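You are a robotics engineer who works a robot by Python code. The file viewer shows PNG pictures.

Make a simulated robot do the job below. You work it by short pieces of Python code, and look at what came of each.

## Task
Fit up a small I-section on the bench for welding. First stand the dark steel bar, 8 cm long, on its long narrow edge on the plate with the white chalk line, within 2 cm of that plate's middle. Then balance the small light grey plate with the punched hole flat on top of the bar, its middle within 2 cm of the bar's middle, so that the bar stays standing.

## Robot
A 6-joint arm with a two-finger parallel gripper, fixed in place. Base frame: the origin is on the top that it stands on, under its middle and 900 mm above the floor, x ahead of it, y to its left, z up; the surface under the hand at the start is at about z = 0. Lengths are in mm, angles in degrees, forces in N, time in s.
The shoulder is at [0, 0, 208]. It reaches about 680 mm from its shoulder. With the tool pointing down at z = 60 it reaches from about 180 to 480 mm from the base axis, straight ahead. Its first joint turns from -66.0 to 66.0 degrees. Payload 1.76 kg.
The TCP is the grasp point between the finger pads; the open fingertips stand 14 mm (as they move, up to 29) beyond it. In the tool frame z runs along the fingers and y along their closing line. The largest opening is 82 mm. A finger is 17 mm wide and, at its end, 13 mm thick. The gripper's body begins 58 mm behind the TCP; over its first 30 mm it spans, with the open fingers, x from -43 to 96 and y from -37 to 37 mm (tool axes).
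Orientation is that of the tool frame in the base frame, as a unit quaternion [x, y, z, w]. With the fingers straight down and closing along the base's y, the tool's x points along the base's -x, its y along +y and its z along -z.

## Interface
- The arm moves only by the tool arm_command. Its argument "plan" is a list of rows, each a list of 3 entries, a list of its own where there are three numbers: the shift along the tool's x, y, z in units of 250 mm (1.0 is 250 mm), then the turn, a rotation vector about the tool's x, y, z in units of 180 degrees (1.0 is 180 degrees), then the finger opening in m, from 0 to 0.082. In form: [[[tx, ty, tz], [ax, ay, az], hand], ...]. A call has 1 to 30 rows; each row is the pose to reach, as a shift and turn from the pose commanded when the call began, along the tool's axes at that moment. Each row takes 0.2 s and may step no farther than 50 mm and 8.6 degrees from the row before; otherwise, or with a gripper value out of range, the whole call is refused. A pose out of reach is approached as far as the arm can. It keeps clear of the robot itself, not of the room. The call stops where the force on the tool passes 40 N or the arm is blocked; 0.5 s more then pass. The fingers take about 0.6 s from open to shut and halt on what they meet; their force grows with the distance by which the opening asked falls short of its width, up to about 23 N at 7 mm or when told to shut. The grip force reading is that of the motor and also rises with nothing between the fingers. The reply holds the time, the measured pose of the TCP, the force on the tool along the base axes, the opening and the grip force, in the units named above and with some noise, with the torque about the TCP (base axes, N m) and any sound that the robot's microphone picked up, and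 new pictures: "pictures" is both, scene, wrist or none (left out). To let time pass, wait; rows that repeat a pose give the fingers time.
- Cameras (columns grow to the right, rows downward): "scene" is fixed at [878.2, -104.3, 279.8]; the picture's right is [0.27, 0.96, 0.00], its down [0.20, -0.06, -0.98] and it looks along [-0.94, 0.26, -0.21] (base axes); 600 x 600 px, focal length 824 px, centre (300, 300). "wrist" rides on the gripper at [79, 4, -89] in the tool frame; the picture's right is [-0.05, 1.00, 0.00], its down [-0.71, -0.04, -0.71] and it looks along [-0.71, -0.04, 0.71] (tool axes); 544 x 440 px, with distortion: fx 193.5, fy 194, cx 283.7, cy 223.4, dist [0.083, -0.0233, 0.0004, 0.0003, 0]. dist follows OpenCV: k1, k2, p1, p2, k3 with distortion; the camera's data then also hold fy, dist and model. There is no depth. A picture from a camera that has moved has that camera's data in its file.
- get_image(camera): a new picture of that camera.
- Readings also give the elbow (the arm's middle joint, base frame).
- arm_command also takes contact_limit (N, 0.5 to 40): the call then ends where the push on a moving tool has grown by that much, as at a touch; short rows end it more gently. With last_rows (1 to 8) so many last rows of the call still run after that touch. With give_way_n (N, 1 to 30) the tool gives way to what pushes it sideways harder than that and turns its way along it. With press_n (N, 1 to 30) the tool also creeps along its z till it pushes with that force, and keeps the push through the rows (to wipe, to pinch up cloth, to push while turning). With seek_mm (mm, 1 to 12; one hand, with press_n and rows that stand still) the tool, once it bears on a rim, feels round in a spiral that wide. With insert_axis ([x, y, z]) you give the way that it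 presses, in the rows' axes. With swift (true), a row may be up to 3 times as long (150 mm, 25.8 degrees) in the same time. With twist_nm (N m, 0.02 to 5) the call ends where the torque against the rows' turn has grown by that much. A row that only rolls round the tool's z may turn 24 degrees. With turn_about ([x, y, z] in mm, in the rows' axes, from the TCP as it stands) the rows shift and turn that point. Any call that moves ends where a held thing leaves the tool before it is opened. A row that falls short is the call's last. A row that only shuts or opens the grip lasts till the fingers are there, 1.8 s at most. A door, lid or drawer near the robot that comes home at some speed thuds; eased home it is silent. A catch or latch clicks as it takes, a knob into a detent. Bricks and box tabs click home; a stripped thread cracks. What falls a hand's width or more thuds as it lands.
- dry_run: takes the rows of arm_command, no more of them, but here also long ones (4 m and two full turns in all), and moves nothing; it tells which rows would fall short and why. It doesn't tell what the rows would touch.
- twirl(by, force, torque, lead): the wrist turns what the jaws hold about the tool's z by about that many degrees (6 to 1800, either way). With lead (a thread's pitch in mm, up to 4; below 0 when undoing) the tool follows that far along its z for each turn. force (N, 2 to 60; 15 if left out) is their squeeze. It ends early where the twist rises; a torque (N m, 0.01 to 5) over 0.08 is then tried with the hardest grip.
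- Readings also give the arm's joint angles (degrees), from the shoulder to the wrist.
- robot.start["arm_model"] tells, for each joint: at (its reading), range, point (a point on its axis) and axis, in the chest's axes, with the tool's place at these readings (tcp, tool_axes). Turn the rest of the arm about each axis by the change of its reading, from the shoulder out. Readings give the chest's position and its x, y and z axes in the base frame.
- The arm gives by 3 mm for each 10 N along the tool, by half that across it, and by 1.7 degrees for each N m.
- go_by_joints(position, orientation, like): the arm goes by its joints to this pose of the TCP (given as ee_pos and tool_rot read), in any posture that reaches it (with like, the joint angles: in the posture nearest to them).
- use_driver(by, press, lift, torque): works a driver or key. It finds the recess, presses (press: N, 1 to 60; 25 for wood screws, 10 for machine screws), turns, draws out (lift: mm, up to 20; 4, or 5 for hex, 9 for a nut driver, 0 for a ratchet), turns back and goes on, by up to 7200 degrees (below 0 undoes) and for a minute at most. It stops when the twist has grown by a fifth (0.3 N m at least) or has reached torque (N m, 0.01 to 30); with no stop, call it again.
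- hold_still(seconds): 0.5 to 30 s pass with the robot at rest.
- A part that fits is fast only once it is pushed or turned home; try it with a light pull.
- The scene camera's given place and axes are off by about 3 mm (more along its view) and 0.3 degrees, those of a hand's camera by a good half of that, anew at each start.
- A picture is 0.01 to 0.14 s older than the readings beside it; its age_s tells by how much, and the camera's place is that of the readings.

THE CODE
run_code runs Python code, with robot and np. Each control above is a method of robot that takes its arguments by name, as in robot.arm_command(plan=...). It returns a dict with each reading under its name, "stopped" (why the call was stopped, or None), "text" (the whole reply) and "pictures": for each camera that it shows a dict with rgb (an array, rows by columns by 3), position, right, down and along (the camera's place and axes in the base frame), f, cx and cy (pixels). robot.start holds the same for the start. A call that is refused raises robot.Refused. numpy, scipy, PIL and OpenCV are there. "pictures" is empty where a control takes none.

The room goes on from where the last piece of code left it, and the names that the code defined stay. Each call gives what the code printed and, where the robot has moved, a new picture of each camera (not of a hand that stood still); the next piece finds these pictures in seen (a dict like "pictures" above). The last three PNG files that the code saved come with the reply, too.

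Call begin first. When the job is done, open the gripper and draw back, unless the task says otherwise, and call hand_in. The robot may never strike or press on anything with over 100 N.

Request:
begin()

```text
The code runs in /workdir/runs/start0.
time: 0.0
ee_pos: [252.6, 132.2, 316.5]
tool_rot: [0.0, 1.0, 0.0, 0.002]
force: [0.0, 0.6, -0.2]
torque: [0.03, 0.02, -0.03]
grip_width: 81.8
grip_force: 0.0
joint angles: [-27.6, 5.4, 0.0, 72.4, -0.4, 102.0, 28.0]
elbow: [39.3, 22.8, 436.4]
chest position: [0.5, -0.4, 208.9]
chest axes: [[1.0, 0.0, 0.0], [0.0, 1.0, 0.0], [0.0, 0.0, 1.0]]
at 0 s; pictures: scene, wrist
```

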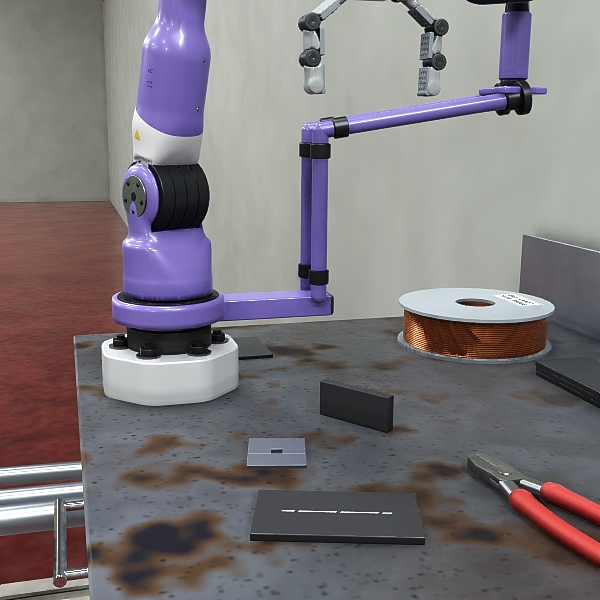

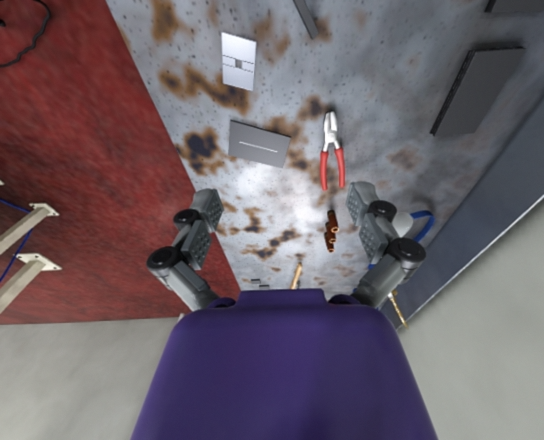

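```python
import numpy as np, cv2
from PIL import Image
s=robot.start
print(s.keys())
for k,v in s['pictures'].items():
    print(k,{a:(b if a!='rgb' else b.shape) for a,b in v.items()})
print(s['arm_model'])
def save(img,name,box=None,sc=2):
    im=Image.fromarray(img)
    if box: im=im.crop(box)
    im=im.resize((int(im.width*sc),int(im.height*sc)),Image.BICUBIC); im.save(name)
save(s['pictures']['scene']['rgb'],'a.png',(220,350,460,570),4)
save(s['pictures']['wrist']['rgb'],'b.png',(180,0,400,200),4)
```

```text
dict_keys(['stopped', 'text', 'time', 'ee_pos', 'tool_rot', 'force', 'torque', 'grip_width', 'grip_force', 'joint angles', 'elbow', 'chest position', 'chest axes', 'pictures', 'arm_model'])
scene {'position': array([ 878.2, -104.3,  279.8]), 'right': array([0.2699, 0.9629, 0.    ]), 'down': array([ 0.1977, -0.0554, -0.9787]), 'along': array([-0.9424,  0.2642, -0.2053]), 'f': 824.2, 'cx': 300.0, 'cy': 300.0, 'age_s': 0.077, 'rgb': (600, 600, 3)}
wrist {'position': array([173.5, 136.4, 406.7]), 'right': array([ 5.400e-02,  9.986e-01, -2.000e-04]), 'down': array([ 0.7041, -0.0379,  0.7091]), 'along': array([ 0.7081, -0.0384, -0.7051]), 'f': 193.5, 'cx': 283.7, 'cy': 223.4, 'fy': 194.0, 'dist': array([ 0.083 , -0.0233,  0.0004,  0.0003,  0.    ]), 'model': 'radial', 'age_s': 0.03, 'rgb': (440, 544, 3)}
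{'at': [-27.59, 5.43, 0.0, 72.41, -0.4, 102.04, 28.0], 'range': [[-64.0, 64.0], [-84.0, 118.0], [0.0, 0.0], [2.0, 147.0], [-84.0, 84.0], [-115.0, 115.0], [-172.0, 172.0]], 'point': [[0.0, 0.0, -108.0], [0.0, 0.0, 0.0], [5.8, 3.0, 68.8], [41.2, 21.5, 227.0], [208.1, 108.7, 293.0], [252.6, 132.4, 303.8], [252.8, 132.4, 242.8]], 'axis': [[0.0, 0.0, -1.0], [-0.4632, 0.8863, 0.0], [0.0, 0.0, 0.0], [-0.4632, 0.8863, 0.0], [0.1867, 0.0976, -0.9775], [-0.4693, 0.8831, -0.0015], [0.0026, -0.0003, -1.0]], 'slides': [False, False, False, False, False, False, False], 'tcp': [253.1, 132.4, 109.4], 'tool_axes': [[-1.0, 0.0003, -0.0026], [0.0003, 1.0, -0.0003], [0.0026, -0.0003, -1.0]]}
at 0 s; pictures: a.png, b.png
```

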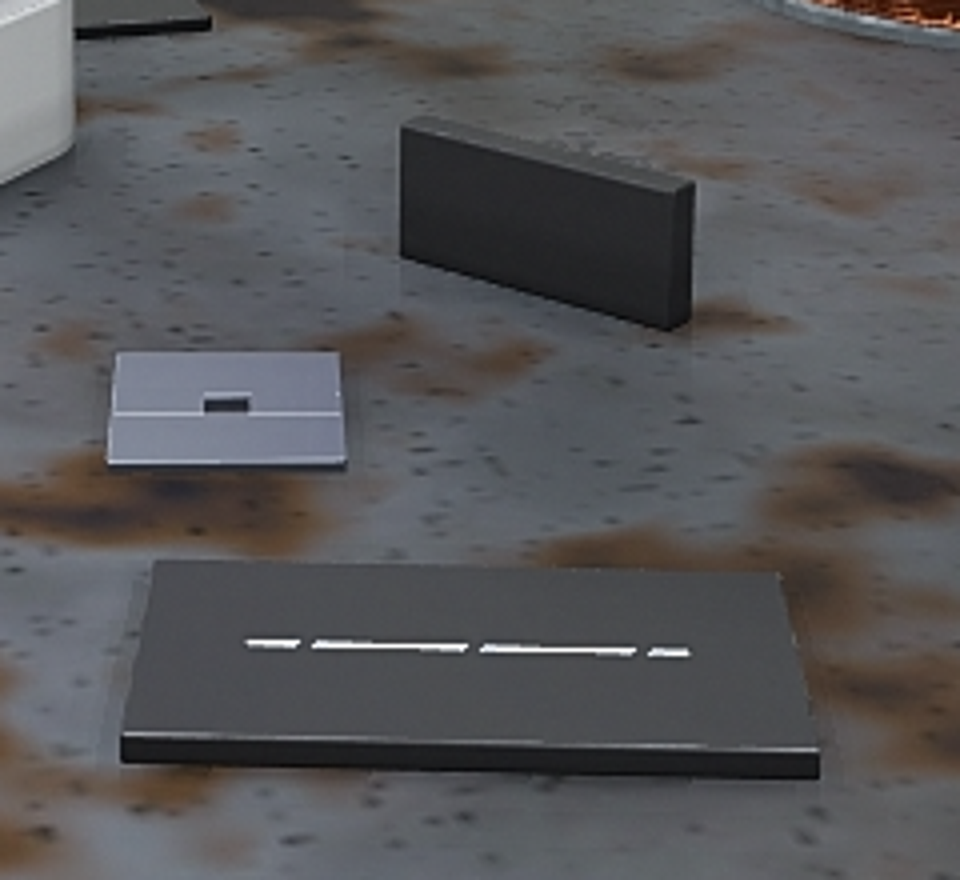

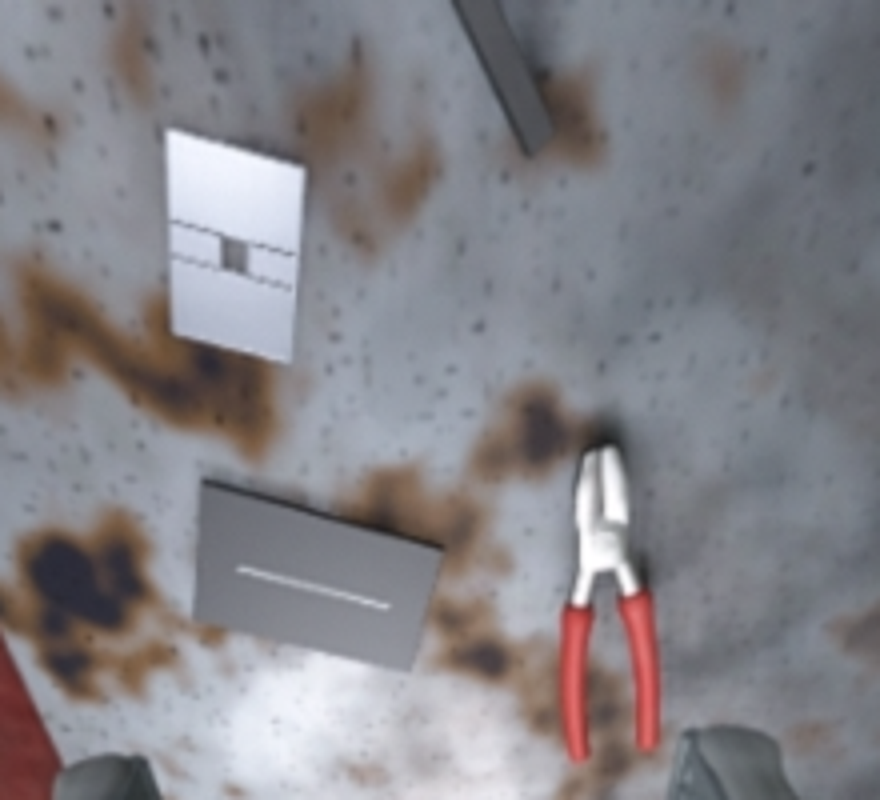

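```python
from scipy.spatial.transform import Rotation as R
def ray(c,u,v):
    if 'dist' in c:
        K=np.array([[c['f'],0,c['cx']],[0,c['fy'],c['cy']],[0,0,1]])
        p=cv2.undistortPointsIter(np.array([[[u,v]]],float),K,np.array(c['dist']),None,None,(3,100,1e-9))[0,0]
    else: p=[(u-c['cx'])/c['f'],(v-c['cy'])/c['f']]
    d=p[0]*np.array(c['right'])+p[1]*np.array(c['down'])+np.array(c['along'])
    return np.array(c['position']),d/np.linalg.norm(d)
def bp(c,u,v,z=0):
    o,d=ray(c,u,v); return o+d*(z-o[2])/d[2]
def proj(c,P):
    q=np.array(P,float)-c['position']; x=q@c['right']/(q@c['along']); y=q@c['down']/(q@c['along'])
    if 'dist' in c:
        k1,k2,p1,p2,k3=c['dist']; r=x*x+y*y; g=1+k1*r+k2*r*r+k3*r**3
        x,y=x*g+2*p1*x*y+p2*(r+2*x*x), y*g+p1*(r+2*y*y)+2*p2*x*y
        return np.array([c['f']*x+c['cx'],c['fy']*y+c['cy']])
    return np.array([c['f']*x+c['cx'],c['f']*y+c['cy']])
def tri(*obs):
    A=np.zeros((3,3));b=np.zeros(3)
    rs=[ray(*o) for o in obs]
    for o,d in rs:
        M=np.eye(3)-np.outer(d,d);A+=M;b+=M@o
    P=np.linalg.solve(A,b)
    return P,[round(np.linalg.norm(np.cross(P-o,d)),2) for o,d in rs]
np.set_printoptions(precision=1,suppress=True)
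S0=s['pictures']['scene'];W0=s['pictures']['wrist']
sc=lambda x,y:(220+x/4-0.5,350+y/4-0.5)
wc=lambda x,y:(180+x/4-0.5,y/4-0.5)
print('base plate')
for a,b in [((153,561),(203,482)),((780,572),(442,549)),((820,749),(412,671)),((121,735),(193,617))]:
    print(tri((S0,*sc(*a)),(W0,*wc(*b))),bp(S0,*sc(*a),6),bp(W0,*wc(*b),6))
print('bottom',bp(S0,*sc(121,762)),bp(S0,*sc(820,779)))
print('light plate')
for a,b in [((117,352),(166,128)),((339,352),(306,167)),((346,461),(291,362)),((108,461),(171,332))]:
    print(tri((S0,*sc(*a)),(W0,*wc(*b))),bp(S0,*sc(*a),3),bp(W0,*wc(*b),3))
print('bar')
for a in [(402,257),(670,331),(691,320)]: print(bp(S0,*sc(*a)))
print(tri((S0,*sc(675,192)),(W0,*wc(530,157))),tri((S0,*sc(695,182)),(W0,*wc(555,135))))
```

```text
base plate
(array([295.9,  26.7,   3.9]), [np.float64(1.76), np.float64(1.76)]) [299.1  24.2   6. ] [295.7  29.    6. ]
(array([331.9, 140.5,   3.8]), [np.float64(0.08), np.float64(0.08)]) [336.3 138.7   6. ] [331.  140.4   6. ]
(array([397.5, 120.7,   3. ]), [np.float64(0.86), np.float64(0.86)]) [402.7 117.3   6. ] [396.2 121.6   6. ]
(array([360.7,   5.1,   3.2]), [np.float64(0.65), np.float64(0.65)]) [365.6   3.5   6. ] [359.6   6.7   6. ]
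bottom [363.9   3.8  -0. ] [402.  117.8   0. ]
light plate
(array([182.8,  43.7,   2.6]), [np.float64(1.48), np.float64(1.48)]) [182.6  42.2   3. ] [183.2  45.2   3. ]
(array([194.8,  92.6,   2.1]), [np.float64(1.28), np.float64(1.28)]) [196.3  90.9   3. ] [195.1  94.    3. ]
(array([252.8,  77. ,   1.3]), [np.float64(0.72), np.float64(0.72)]) [256.2  75.3   3. ] [252.7  78.    3. ]
(array([240.6,  28.6,   1.8]), [np.float64(0.85), np.float64(0.85)]) [242.8  27.3   3. ] [240.6  29.8   3. ]
bar
[131.3 125.8   0. ]
[197.  171.3   0. ]
[191.6 178.8   0. ]
(array([195.1, 173.1,  33.4]), [np.float64(0.55), np.float64(0.55)]) (array([190.3, 180.6,  33.7]), [np.float64(1.09), np.float64(1.09)])
at 0 s; pictures: none, as the robot has not moved
```

```python
R0=R.from_quat([0,1,0,0])
def ori(yaw,pitch=0):
    # pitch about tool y (positive: about tool's +y)
    return R.from_euler('z',yaw,degrees=True)*R0*R.from_euler('y',pitch,degrees=True)
st={'last':s,'hand':0.082}
def rd(r,pr=True):
    st['last']=r
    if pr:
        Rm=R.from_quat(r['tool_rot']); e=(Rm*R0.inv()).as_euler('xyz',degrees=True)
        print('t',r['time'],'pos',r['ee_pos'],'rpy',e,'F',r['force'],'T',r['torque'],'w',r['grip_width'],'gf',r['grip_force'],'stop',r['stopped'])
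    return r
def rows_to(P,Rt,hand,step=30,astep=6,cur=None):
    r=st['last']; p0=np.array(r['ee_pos'],float); Rc=R.from_quat(r['tool_rot'])
    d=Rc.inv().apply(np.array(P,float)-p0); rv=(Rc.inv()*Rt).as_rotvec(degrees=True)
    n=int(max(1,np.ceil(np.linalg.norm(d)/step),np.ceil(np.linalg.norm(rv)/astep)))
    return [[list(map(float,d*i/n/250)),list(map(float,rv*i/n/180)),float(hand)] for i in range(1,n+1)]
def move(P,Rt,hand=None,step=25,astep=6,pr=True,**kw):
    if hand is None: hand=st['hand']
    st['hand']=hand
    rows=rows_to(P,Rt,hand,step,astep)
    assert len(rows)<=30,len(rows)
    return rd(robot.arm_command(plan=rows,**kw),pr)
def dry(P,Rt):
    rows=rows_to(P,Rt,st['hand'],45,8)
    print(robot.dry_run(plan=rows[:30])['text'])
def shot(cam): return robot.get_image(camera=cam)['pictures'][cam]
dry([200,140,200],ori(35))
dry([161,152,40],ori(35))
r=move([200,140,200],ori(35))
print(r['text'])
```

```text
every row is in reach
every row is in reach
t 1.7 pos [202.0, 140.0, 201.8] rpy [-0.2  0.1 35. ] F [-0.8, 0.5, -0.3] T [-0.01, -0.01, 0.03] w 81.8 gf 0.1 stop None
time: 1.7
ee_pos: [202.0, 140.0, 201.8]
tool_rot: [-0.301, 0.954, -0.002, 0.0]
force: [-0.8, 0.5, -0.3]
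torque: [-0.01, -0.01, 0.03]
grip_width: 81.8
grip_force: 0.1
joint angles: [-35.2, -6.4, 0.0, 111.9, 0.6, 74.6, -0.3]
elbow: [1.4, 1.2, 440.2]
joints allow a turn about the tool's z of: [170.0, -170.0]
chest position: [0.5, -0.4, 208.9]
chest axes: [[1.0, 0.0, 0.0], [0.0, 1.0, 0.0], [0.0, 0.0, 1.0]]
at 2 s; pictures: scene, wrist
```

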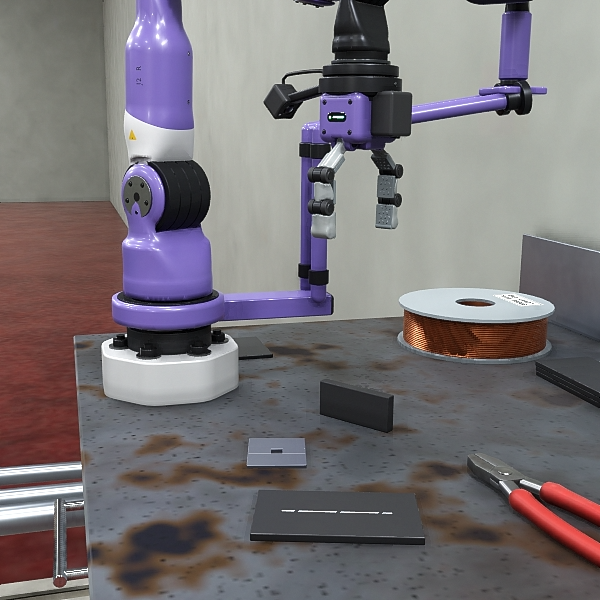

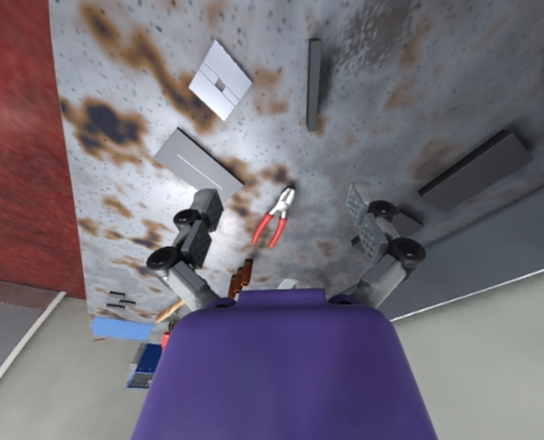

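```python
W1=seen['wrist'];S1=seen['scene']
r=move([163,152,100],ori(35),pictures='both')
r=rd(robot.hold_still(seconds=0.5))
W2=shot('wrist');S2=shot('scene')
save(W2['rgb'],'a.png',(150,20,420,290),4)
save(S2['rgb'],'b.png',(200,230,440,470),4)
print(W2['position'],W2['along'])
```

```text
t 3.3 pos [161.5, 151.5, 97.3] rpy [ 0.2 -0.3 34.8] F [0.0, -0.1, -0.6] T [0.03, 0.02, -0.03] w 81.8 gf 0.1 stop None
t 3.9 pos [161.5, 151.4, 97.5] rpy [ 0.2 -0.3 34.8] F [0.4, 0.2, 0.3] T [-0.03, 0.01, 0.0] w 81.8 gf 0.1 stop None
[ 95.1 109.6 187.1] [ 0.6  0.4 -0.7]
at 4 s; pictures: scene, wrist, a.png, b.png
```

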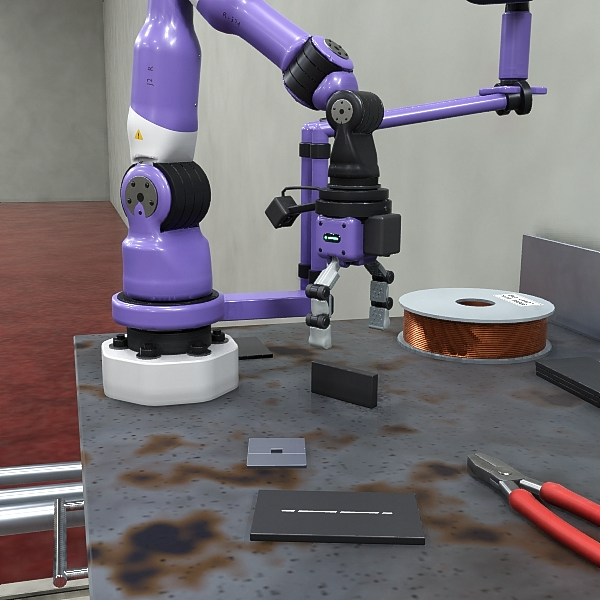

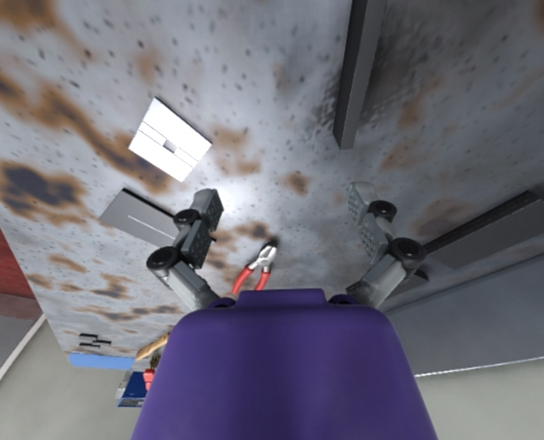

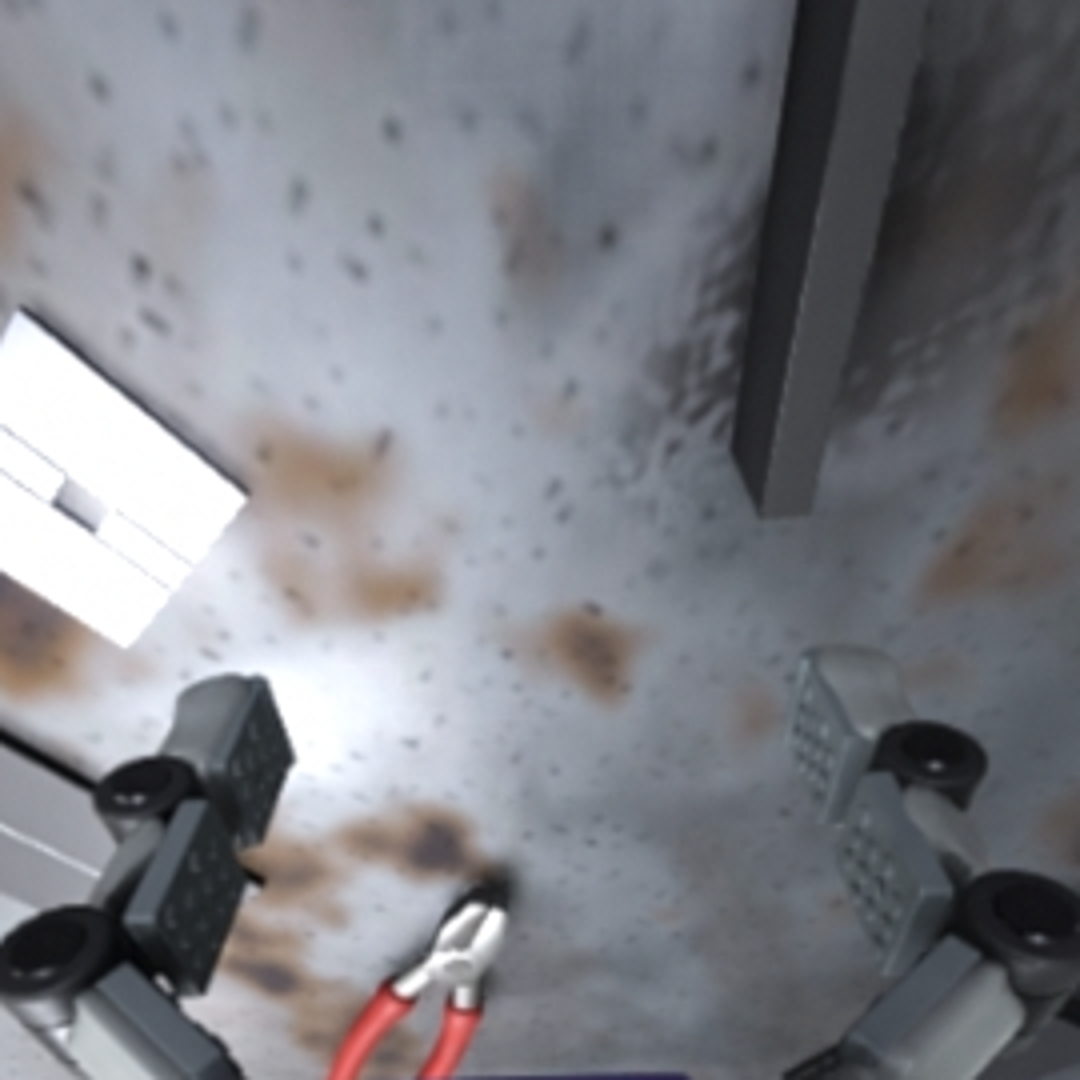

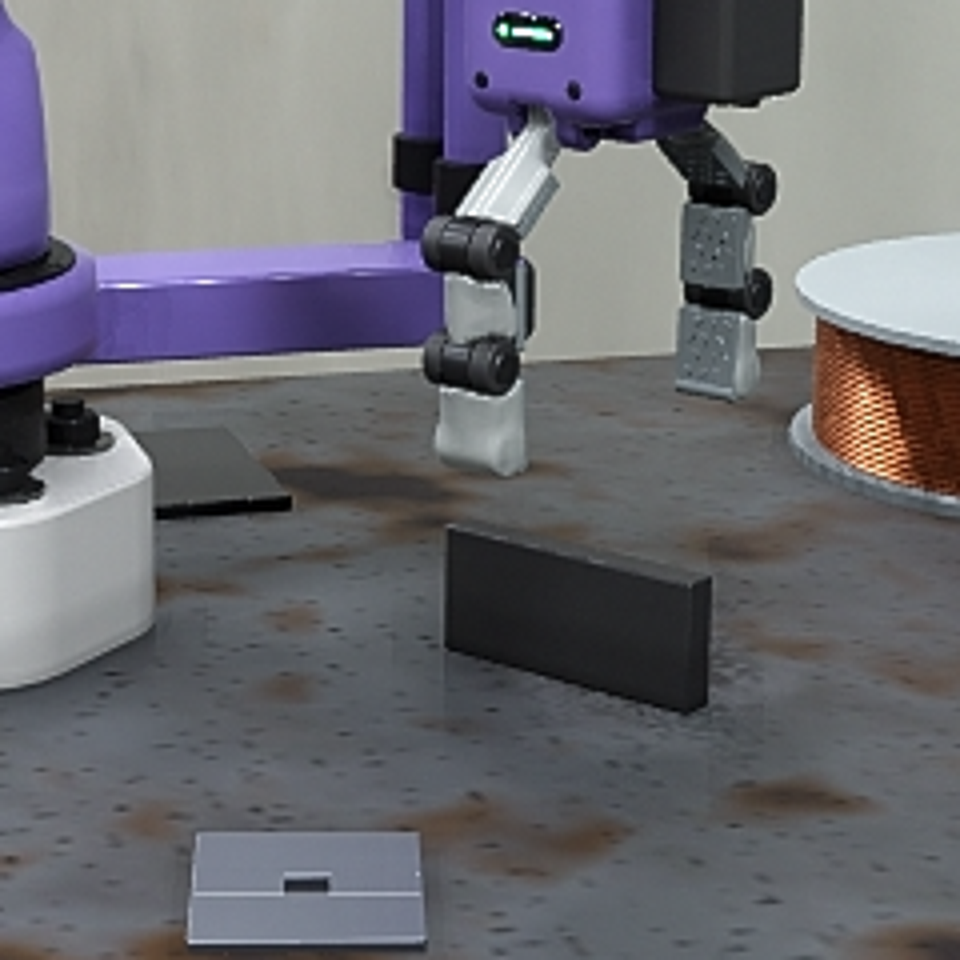

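```python
sc2=lambda x,y:(200+x/4-0.5,230+y/4-0.5)
wc2=lambda x,y:(150+x/4-0.5,20+y/4-0.5)
for a in [(446,647),(688,712),(708,703)]: print(bp(S2,*sc2(*a)))
print(tri((S2,*sc2(690,585)),(W2,*wc2(760,517))),tri((S2,*sc2(711,575)),(W2,*wc2(810,516))))
r=rd(robot.hold_still(seconds=3)); print(r['text'])
S3=shot('scene');W3=shot('wrist')
ims=[x['rgb'][330:470,230:430] for x in (S0,S1,S2,S3)]
save(np.vstack([np.hstack(ims[:2]),np.hstack(ims[2:])]),'a.png',None,3)
```

```text
[ 60.3 137.4   0. ]
[127.6 181.8   0. ]
[122.4 189.2   0. ]
(array([129.8, 182.3,  35.1]), [np.float64(1.49), np.float64(1.49)]) (array([124.5, 190.1,  35.6]), [np.float64(1.64), np.float64(1.64)])
t 6.9 pos [161.5, 151.4, 97.5] rpy [ 0.2 -0.3 34.8] F [0.5, 0.4, 0.2] T [-0.01, -0.01, -0.03] w 81.8 gf 0.0 stop None
time: 6.9
ee_pos: [161.5, 151.4, 97.5]
tool_rot: [-0.299, 0.954, 0.002, 0.002]
force: [0.5, 0.4, 0.2]
mean force: [-0.06, -0.03, 0.1]
torque: [-0.01, -0.01, -0.03]
grip_width: 81.8
grip_force: 0.0
joint angles: [-43.0, -1.7, 0.0, 133.2, -0.1, 48.4, 8.2]
elbow: [13.1, 12.0, 439.9]
chest position: [0.5, -0.4, 208.9]
chest axes: [[1.0, 0.0, 0.0], [0.0, 1.0, 0.0], [0.0, 0.0, 1.0]]
at 7 s; pictures: scene, wrist, a.png
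```

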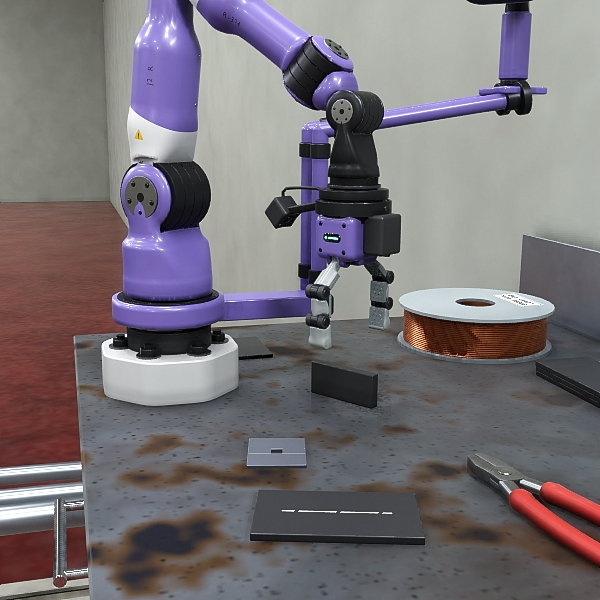

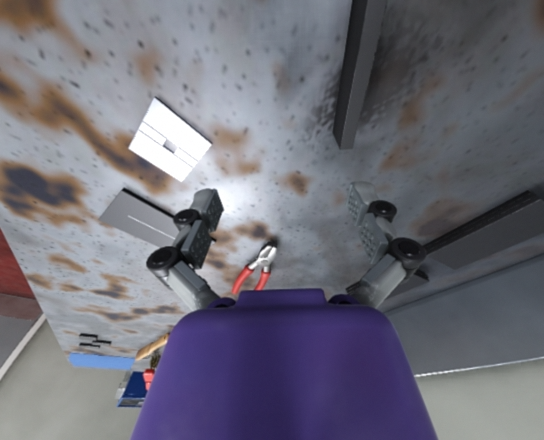

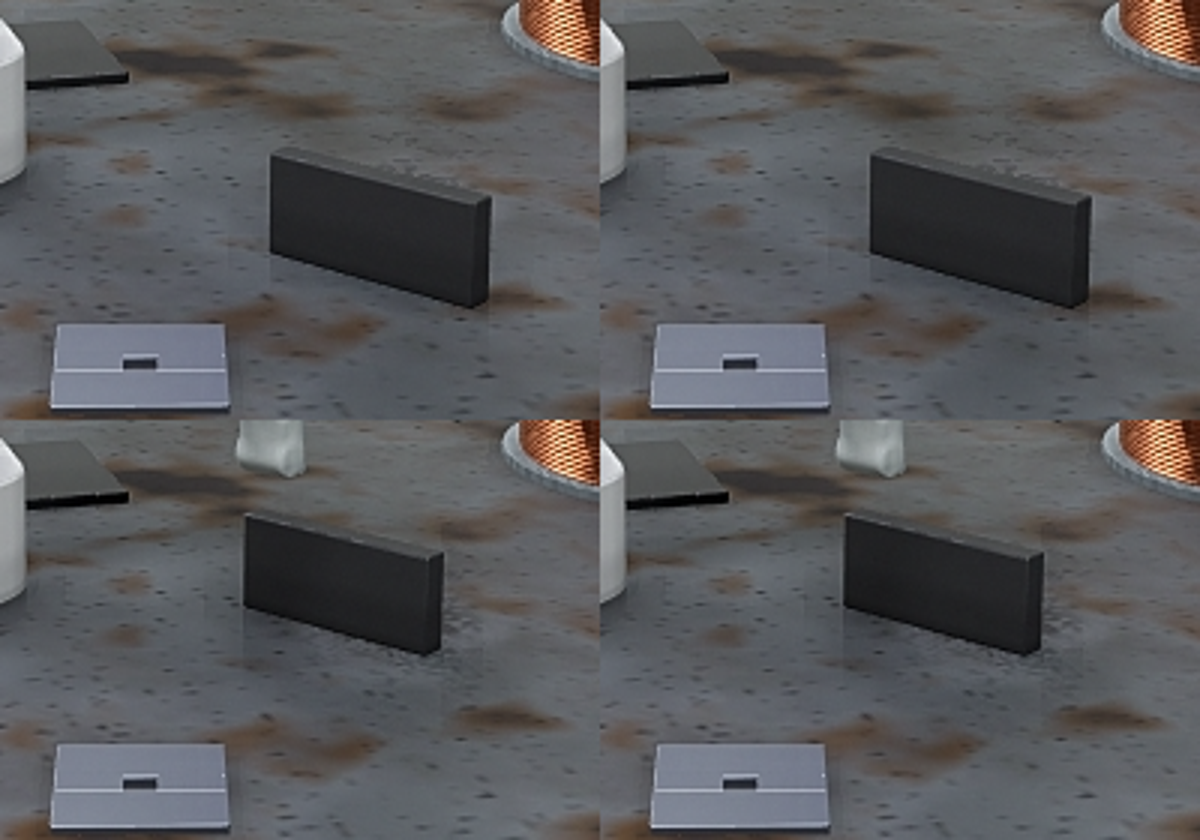

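```python
r=move([230,170,150],ori(35))
r=move([230,170,150],ori(120),astep=7)
r=move([210,200,130],ori(205),astep=7)
r=rd(robot.hold_still(seconds=0.5)); print(r['text'])
W4=shot('wrist');S4=shot('scene')
save(W4['rgb'],'a.png',None,2)
```

```text
t 8.0 pos [228.6, 170.4, 151.0] rpy [ 0.1  0.4 35.2] F [0.4, 0.2, 0.1] T [-0.02, 0.03, 0.0] w 81.8 gf 0.0 stop None
t 11.0 pos [231.3, 171.6, 151.0] rpy [  0.2  -0.  119.9] F [0.2, -0.7, -0.5] T [0.0, -0.03, 0.0] w 81.8 gf 0.0 stop None
t 14.0 pos [208.9, 200.2, 129.1] rpy [   0.2    0.2 -154.7] F [0.1, -0.5, 0.4] T [0.01, 0.02, 0.01] w 81.8 gf 0.0 stop None
t 14.5 pos [209.0, 200.1, 129.2] rpy [   0.2    0.2 -154.9] F [0.8, 0.9, 0.4] T [-0.01, 0.01, 0.0] w 81.8 gf 0.0 stop None
time: 14.5
ee_pos: [209.0, 200.1, 129.2]
tool_rot: [0.976, 0.217, 0.002, 0.001]
force: [0.8, 0.9, 0.4]
mean force: [0.03, -0.13, -0.45]
torque: [-0.01, 0.01, 0.0]
grip_width: 81.8
grip_force: 0.0
joint angles: [-44.0, 9.4, 0.0, 111.8, 0.6, 58.5, -161.5]
elbow: [47.0, 42.5, 431.3]
chest position: [0.5, -0.4, 208.9]
chest axes: [[1.0, 0.0, 0.0], [0.0, 1.0, 0.0], [0.0, 0.0, 1.0]]
at 15 s; pictures: scene, wrist, a.png
```

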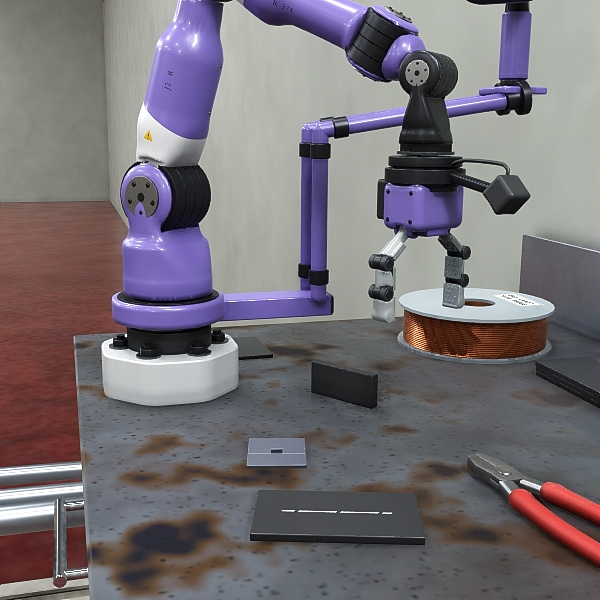

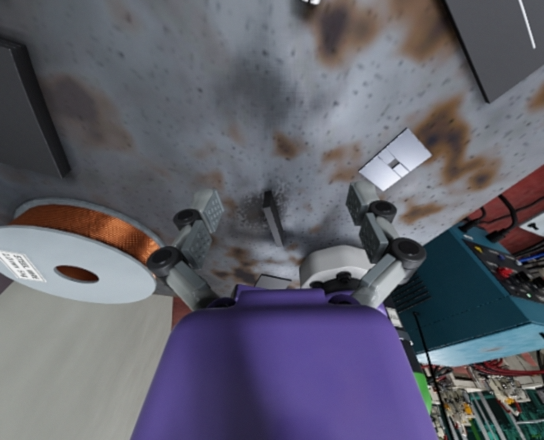

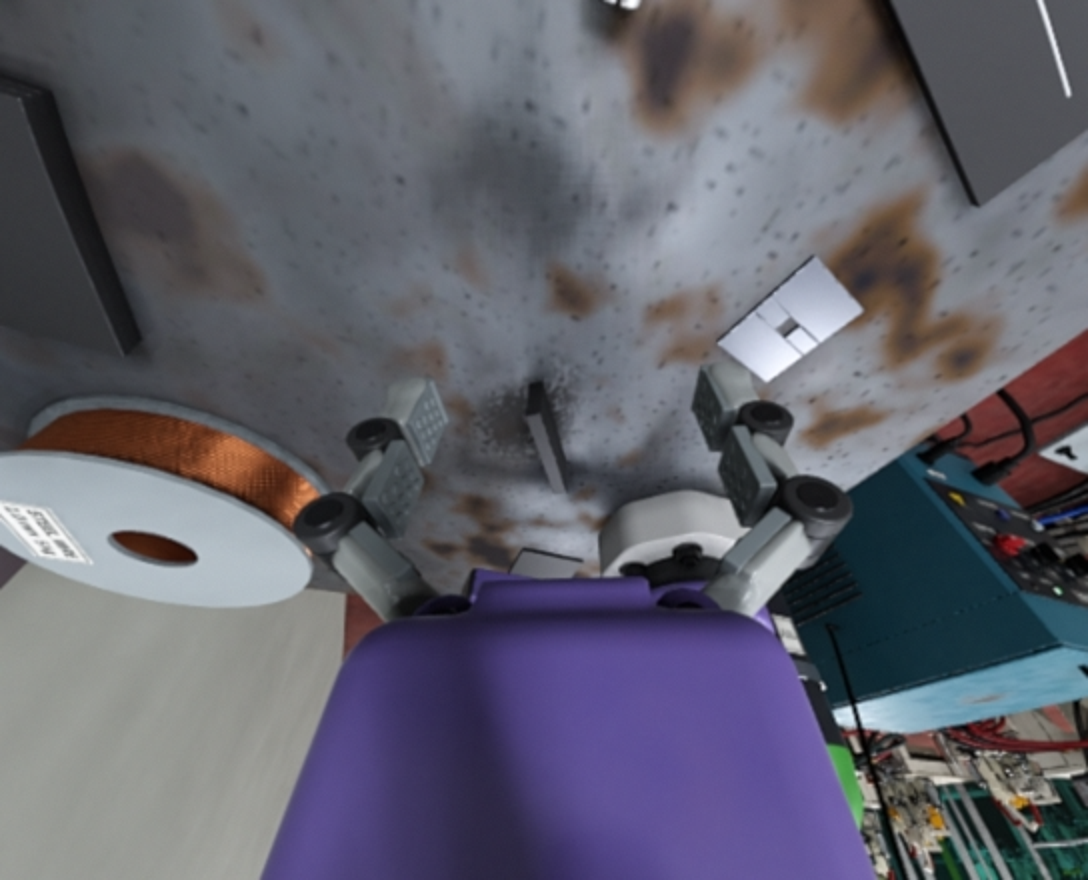

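```python
r=move([210,170,130],ori(135),astep=7)
r=rd(robot.hold_still(seconds=0.5))
W5=shot('wrist');S5=shot('scene')
save(W5['rgb'],'a.png',None,2)
save(S0['rgb'],'b.png',(200,0,600,400),2.5)
```

```text
t 17.1 pos [209.9, 168.8, 129.5] rpy [ -0.2  -0.2 134.7] F [0.1, -0.1, 1.2] T [-0.02, 0.0, -0.02] w 81.8 gf 0.1 stop None
t 17.6 pos [210.0, 168.9, 129.6] rpy [ -0.2  -0.2 135.1] F [0.9, -0.4, 0.5] T [0.0, -0.01, 0.02] w 81.8 gf 0.1 stop None
at 18 s; pictures: scene, wrist, a.png, b.png
```

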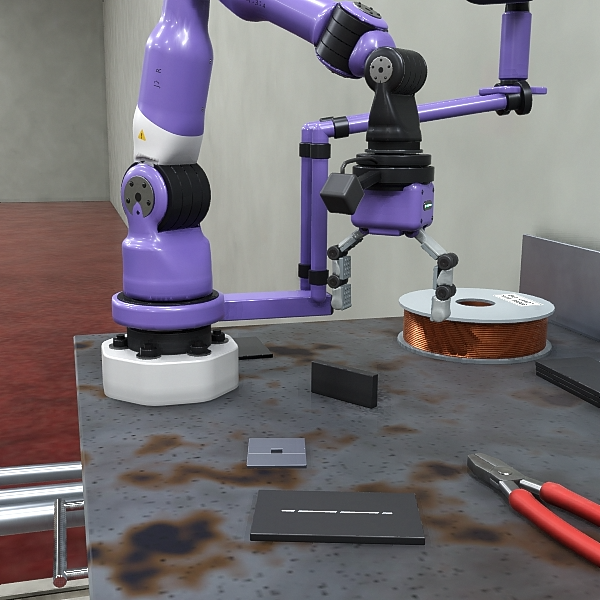

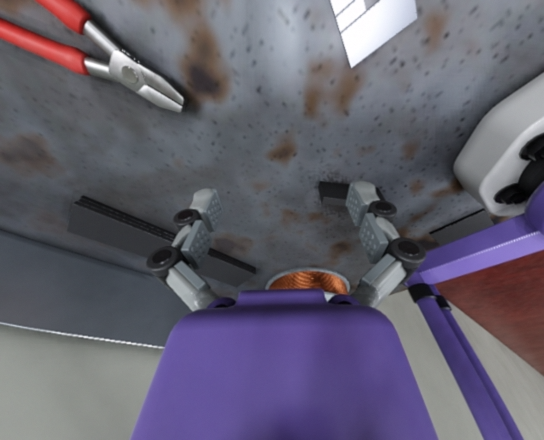

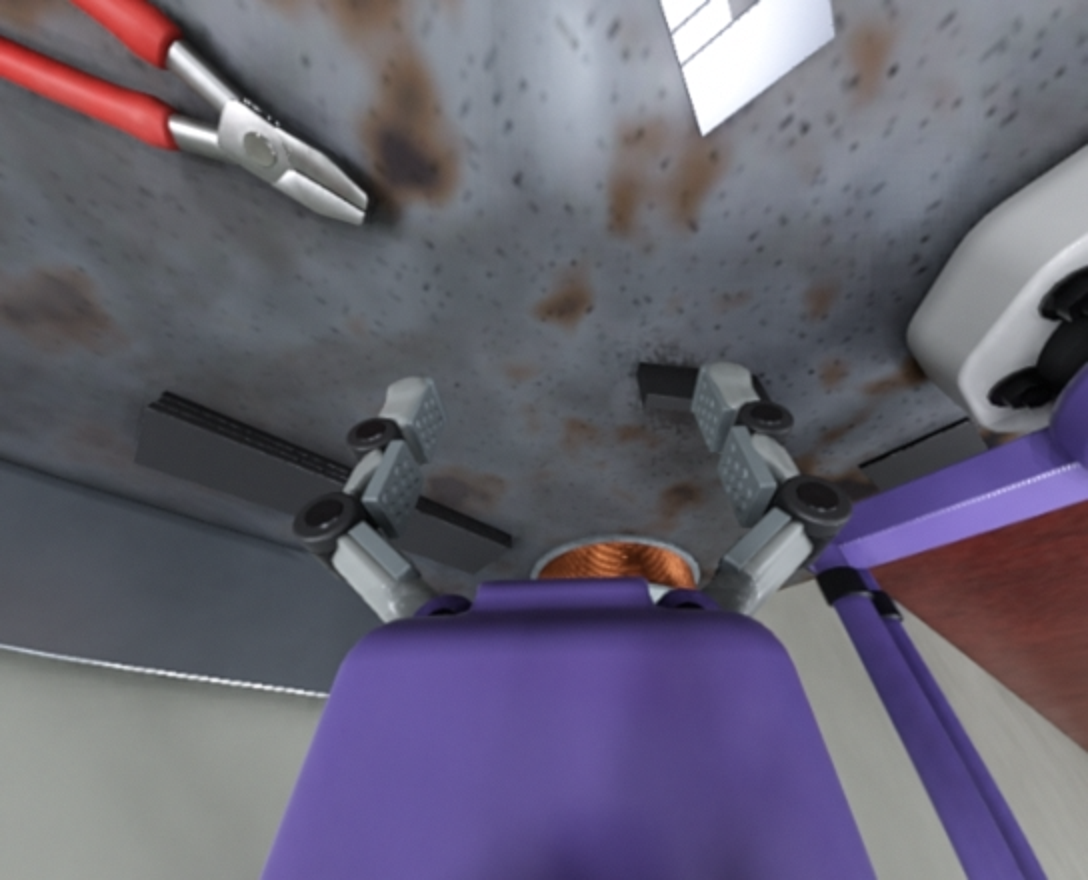

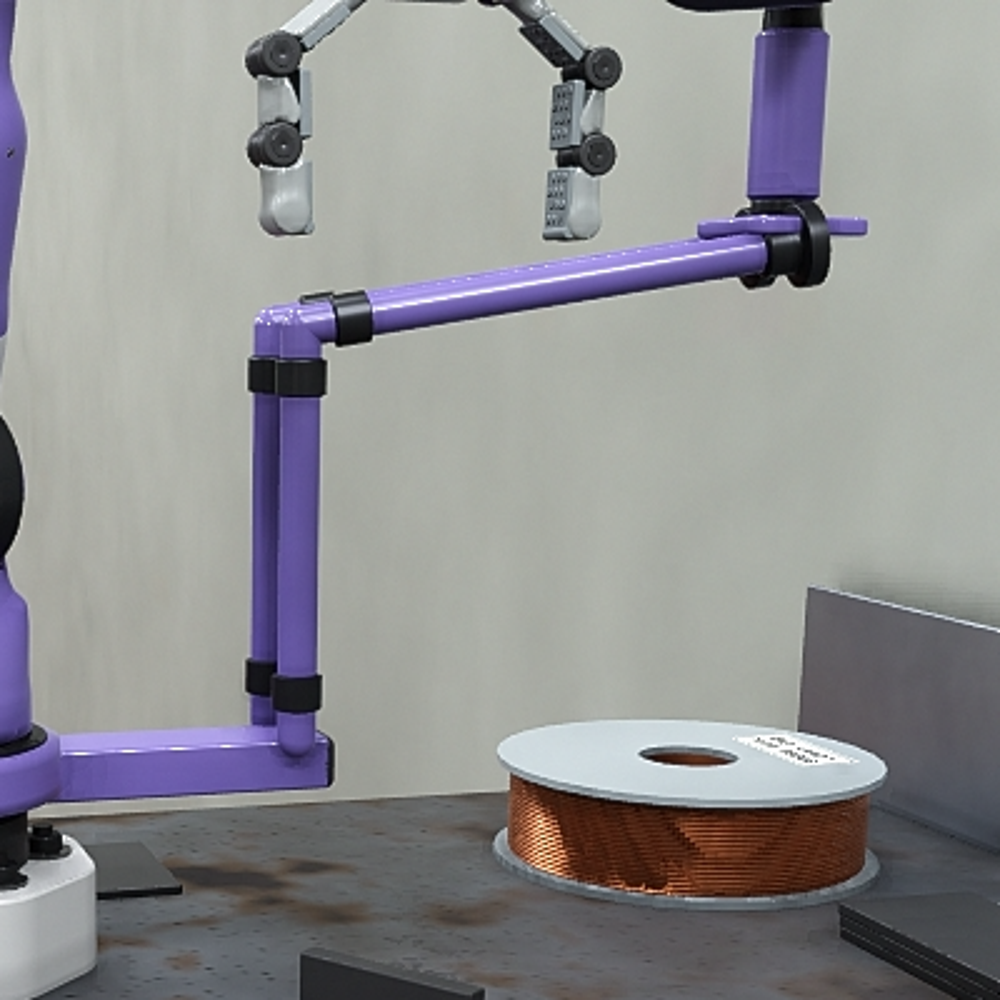

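```python
print('front clamp',tri((S0,200+298/2.5,692/2.5),(W5,840/2,583/2)))
print('rear clamp',tri((S0,200+262/2.5,676/2.5),(W5,885/2,603/2)))
save(W4['rgb'],'a.png',(235,170,315,260),10)
for xy in [(92.5,163.5),(100,168.5)]:
    for z in (40,):
        rows=rows_to([xy[0],xy[1],z],ori(213.4),0.082,45,8)
        print(robot.dry_run(plan=rows)['text'])
```

```text
front clamp (array([  4.6, 165.5, 113.9]), [np.float64(2.45), np.float64(2.45)])
rear clamp (array([-35.8, 159. , 114.9]), [np.float64(1.47), np.float64(1.47)])
every row is in reach
every row is in reach
at 18 s; pictures: scene, wrist, a.png
```

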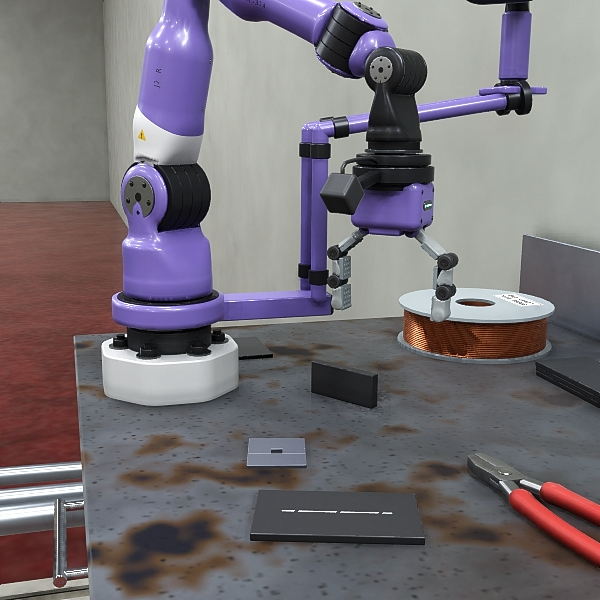

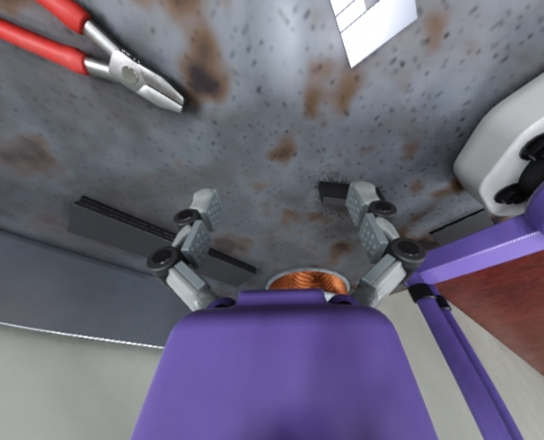

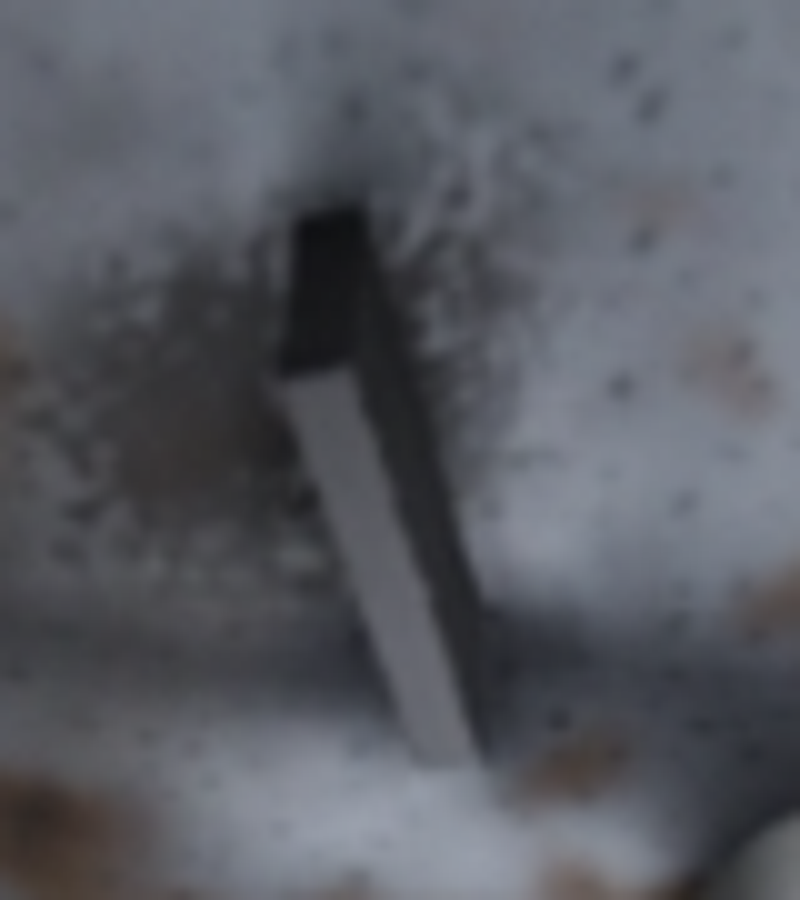

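```python
w4=lambda x,y:(235+x/10-0.5,170+y/10-0.5)
for a in [(283,378),(350,368),(418,768),(478,765)]: print(bp(W4,*w4(*a),35))
for a in [(298,213),(362,203)]: print(bp(W4,*w4(*a),0))
print(bp(W2,*wc2(760,517),35),bp(W2,*wc2(810,516),35))
r=move([170,190,130],ori(175),astep=7)
r=move([125,185,110],ori(213.4),hand=0.05,astep=6)
r=rd(robot.hold_still(seconds=0.5)); print(r['text'])
W6=shot('wrist');S6=shot('scene')
save(W6['rgb'],'a.png',(200,100,380,300),5)
```

```text
[132.6 195.8  35. ]
[137.1 188.7  35. ]
[ 68.  154.2  35. ]
[ 72.  146.1  35. ]
[132.  196.1   0. ]
[136.8 188.6  -0. ]
[130.3 184.   35. ] [125.1 192.2  35. ]
t 19.2 pos [170.4, 189.2, 130.4] rpy [  0.2  -0.1 175.1] F [0.3, 0.6, -0.1] T [-0.02, -0.01, -0.01] w 81.8 gf 0.0 stop None
t 21.1 pos [125.5, 185.2, 109.7] rpy [  -0.1    0.4 -146.8] F [1.6, 0.3, -0.6] T [-0.02, 0.0, -0.01] w 49.5 gf 0.1 stop None
t 21.6 pos [125.3, 185.5, 109.9] rpy [  -0.     0.4 -146.8] F [-0.5, -0.5, -0.2] T [0.0, 0.01, 0.05] w 49.5 gf 0.1 stop None
time: 21.6
ee_pos: [125.3, 185.5, 109.9]
tool_rot: [0.958, 0.286, 0.003, -0.001]
force: [-0.5, -0.5, -0.2]
mean force: [-0.12, -0.2, 0.02]
torque: [0.0, 0.01, 0.05]
grip_width: 49.5
grip_force: 0.1
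joint angles: [-56.2, -3.1, 0.0, 131.4, 0.2, 51.3, -157.2]
elbow: [6.5, 11.4, 441.0]
chest position: [0.5, -0.4, 208.9]
chest axes: [[1.0, 0.0, 0.0], [0.0, 1.0, 0.0], [0.0, 0.0, 1.0]]
at 22 s; pictures: scene, wrist, a.png
```

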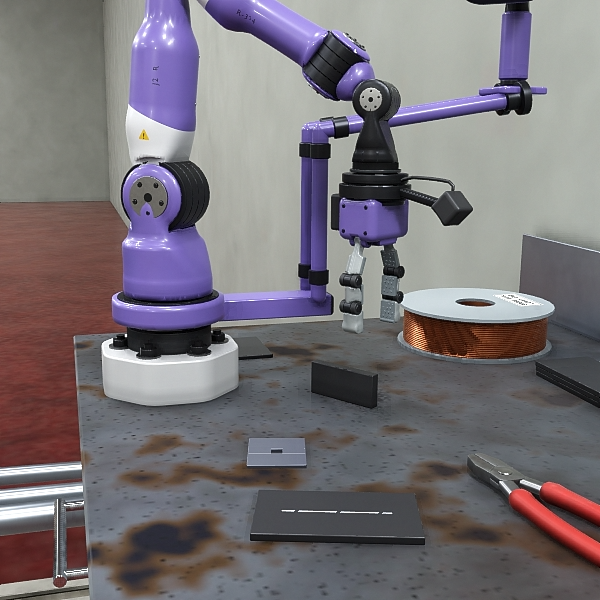

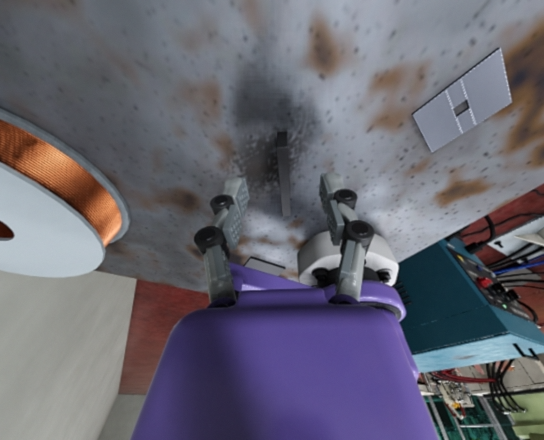

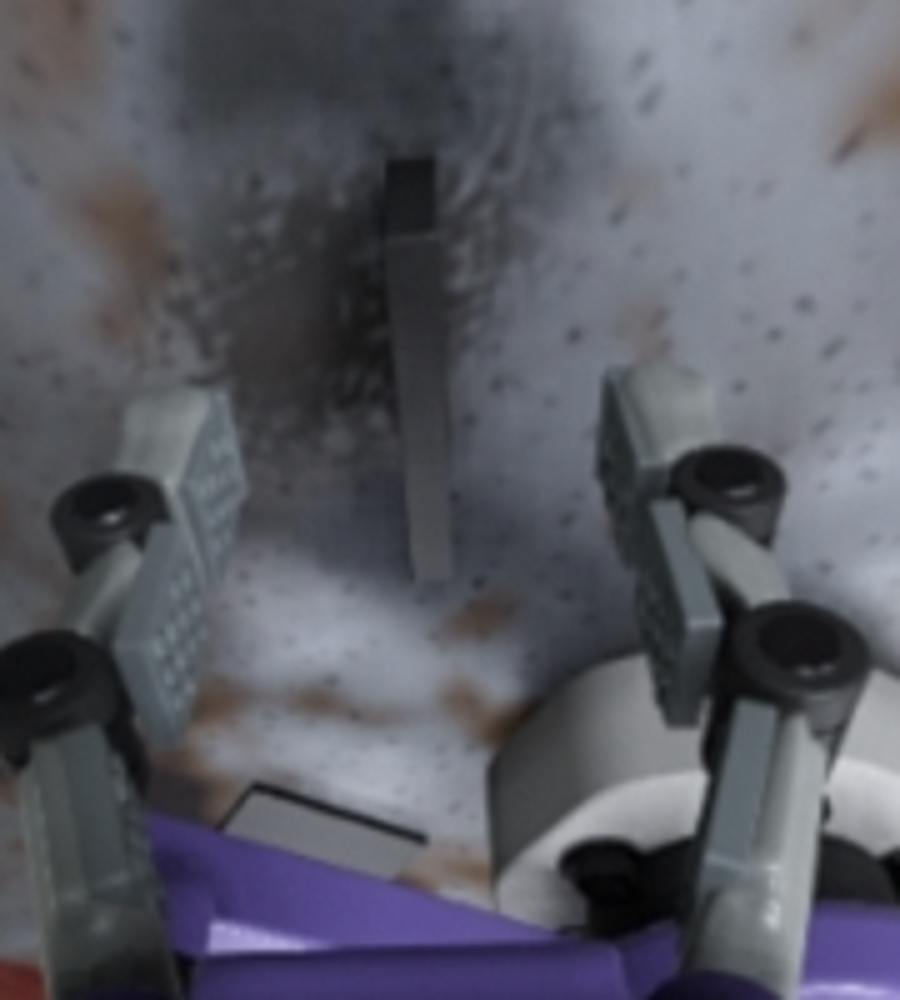

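```python
w6=lambda x,y:(200+x/5-0.5,100+y/5-0.5)
print('outer top +y',tri((W2,*wc2(810,516)),(W4,*w4(283,378)),(W6,*w6(386,236))))
print('outer top -y',tri((W2,*wc2(760,517)),(W4,*w4(350,368)),(W6,*w6(438,234))))
print('outer bot -y',tri((W2,*wc2(733,452)),(W4,*w4(362,203)),(W6,*w6(435,158))))
for z in (30,32,35):
    print(z,[bp(W6,*w6(*a),z) for a in [(386,236),(438,234),(415,582),(452,580)]])
print([bp(W6,*w6(*a),0) for a in [(387,160),(435,158)]])
for i,(W,box) in enumerate([(W2,(115,85,225,195)),(W4,(340,105,450,215)),(W6,(405,42,515,152))]):
    save(W['rgb'],'abc'[i]+'.png',box,8)
```

```text
outer top +y (array([126.9, 194.9,  28.7]), [np.float64(0.9), np.float64(0.53), np.float64(0.38)])
outer top -y (array([131.9, 187. ,  28.5]), [np.float64(0.15), np.float64(0.19), np.float64(0.31)])
outer bot -y (array([132. , 187.4,  -6.6]), [np.float64(0.45), np.float64(0.25), np.float64(0.32)])
30 [array([127.6, 194.9,  30. ]), array([132.6, 187.1,  30. ]), array([ 58.8, 149.1,  30. ]), array([ 63.9, 141.9,  30. ])]
32 [array([128.4, 195.2,  32. ]), array([133.3, 187.6,  32. ]), array([ 60.4, 150. ,  32. ]), array([ 65.4, 142.8,  32. ])]
35 [array([129.6, 195.8,  35. ]), array([134.4, 188.3,  35. ]), array([ 62.8, 151.4,  35. ]), array([ 67.7, 144.3,  35. ])]
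[array([129. , 196.3,  -0. ]), array([134. , 188.3,   0. ])]
at 22 s; pictures: a.png, b.png, c.png
```

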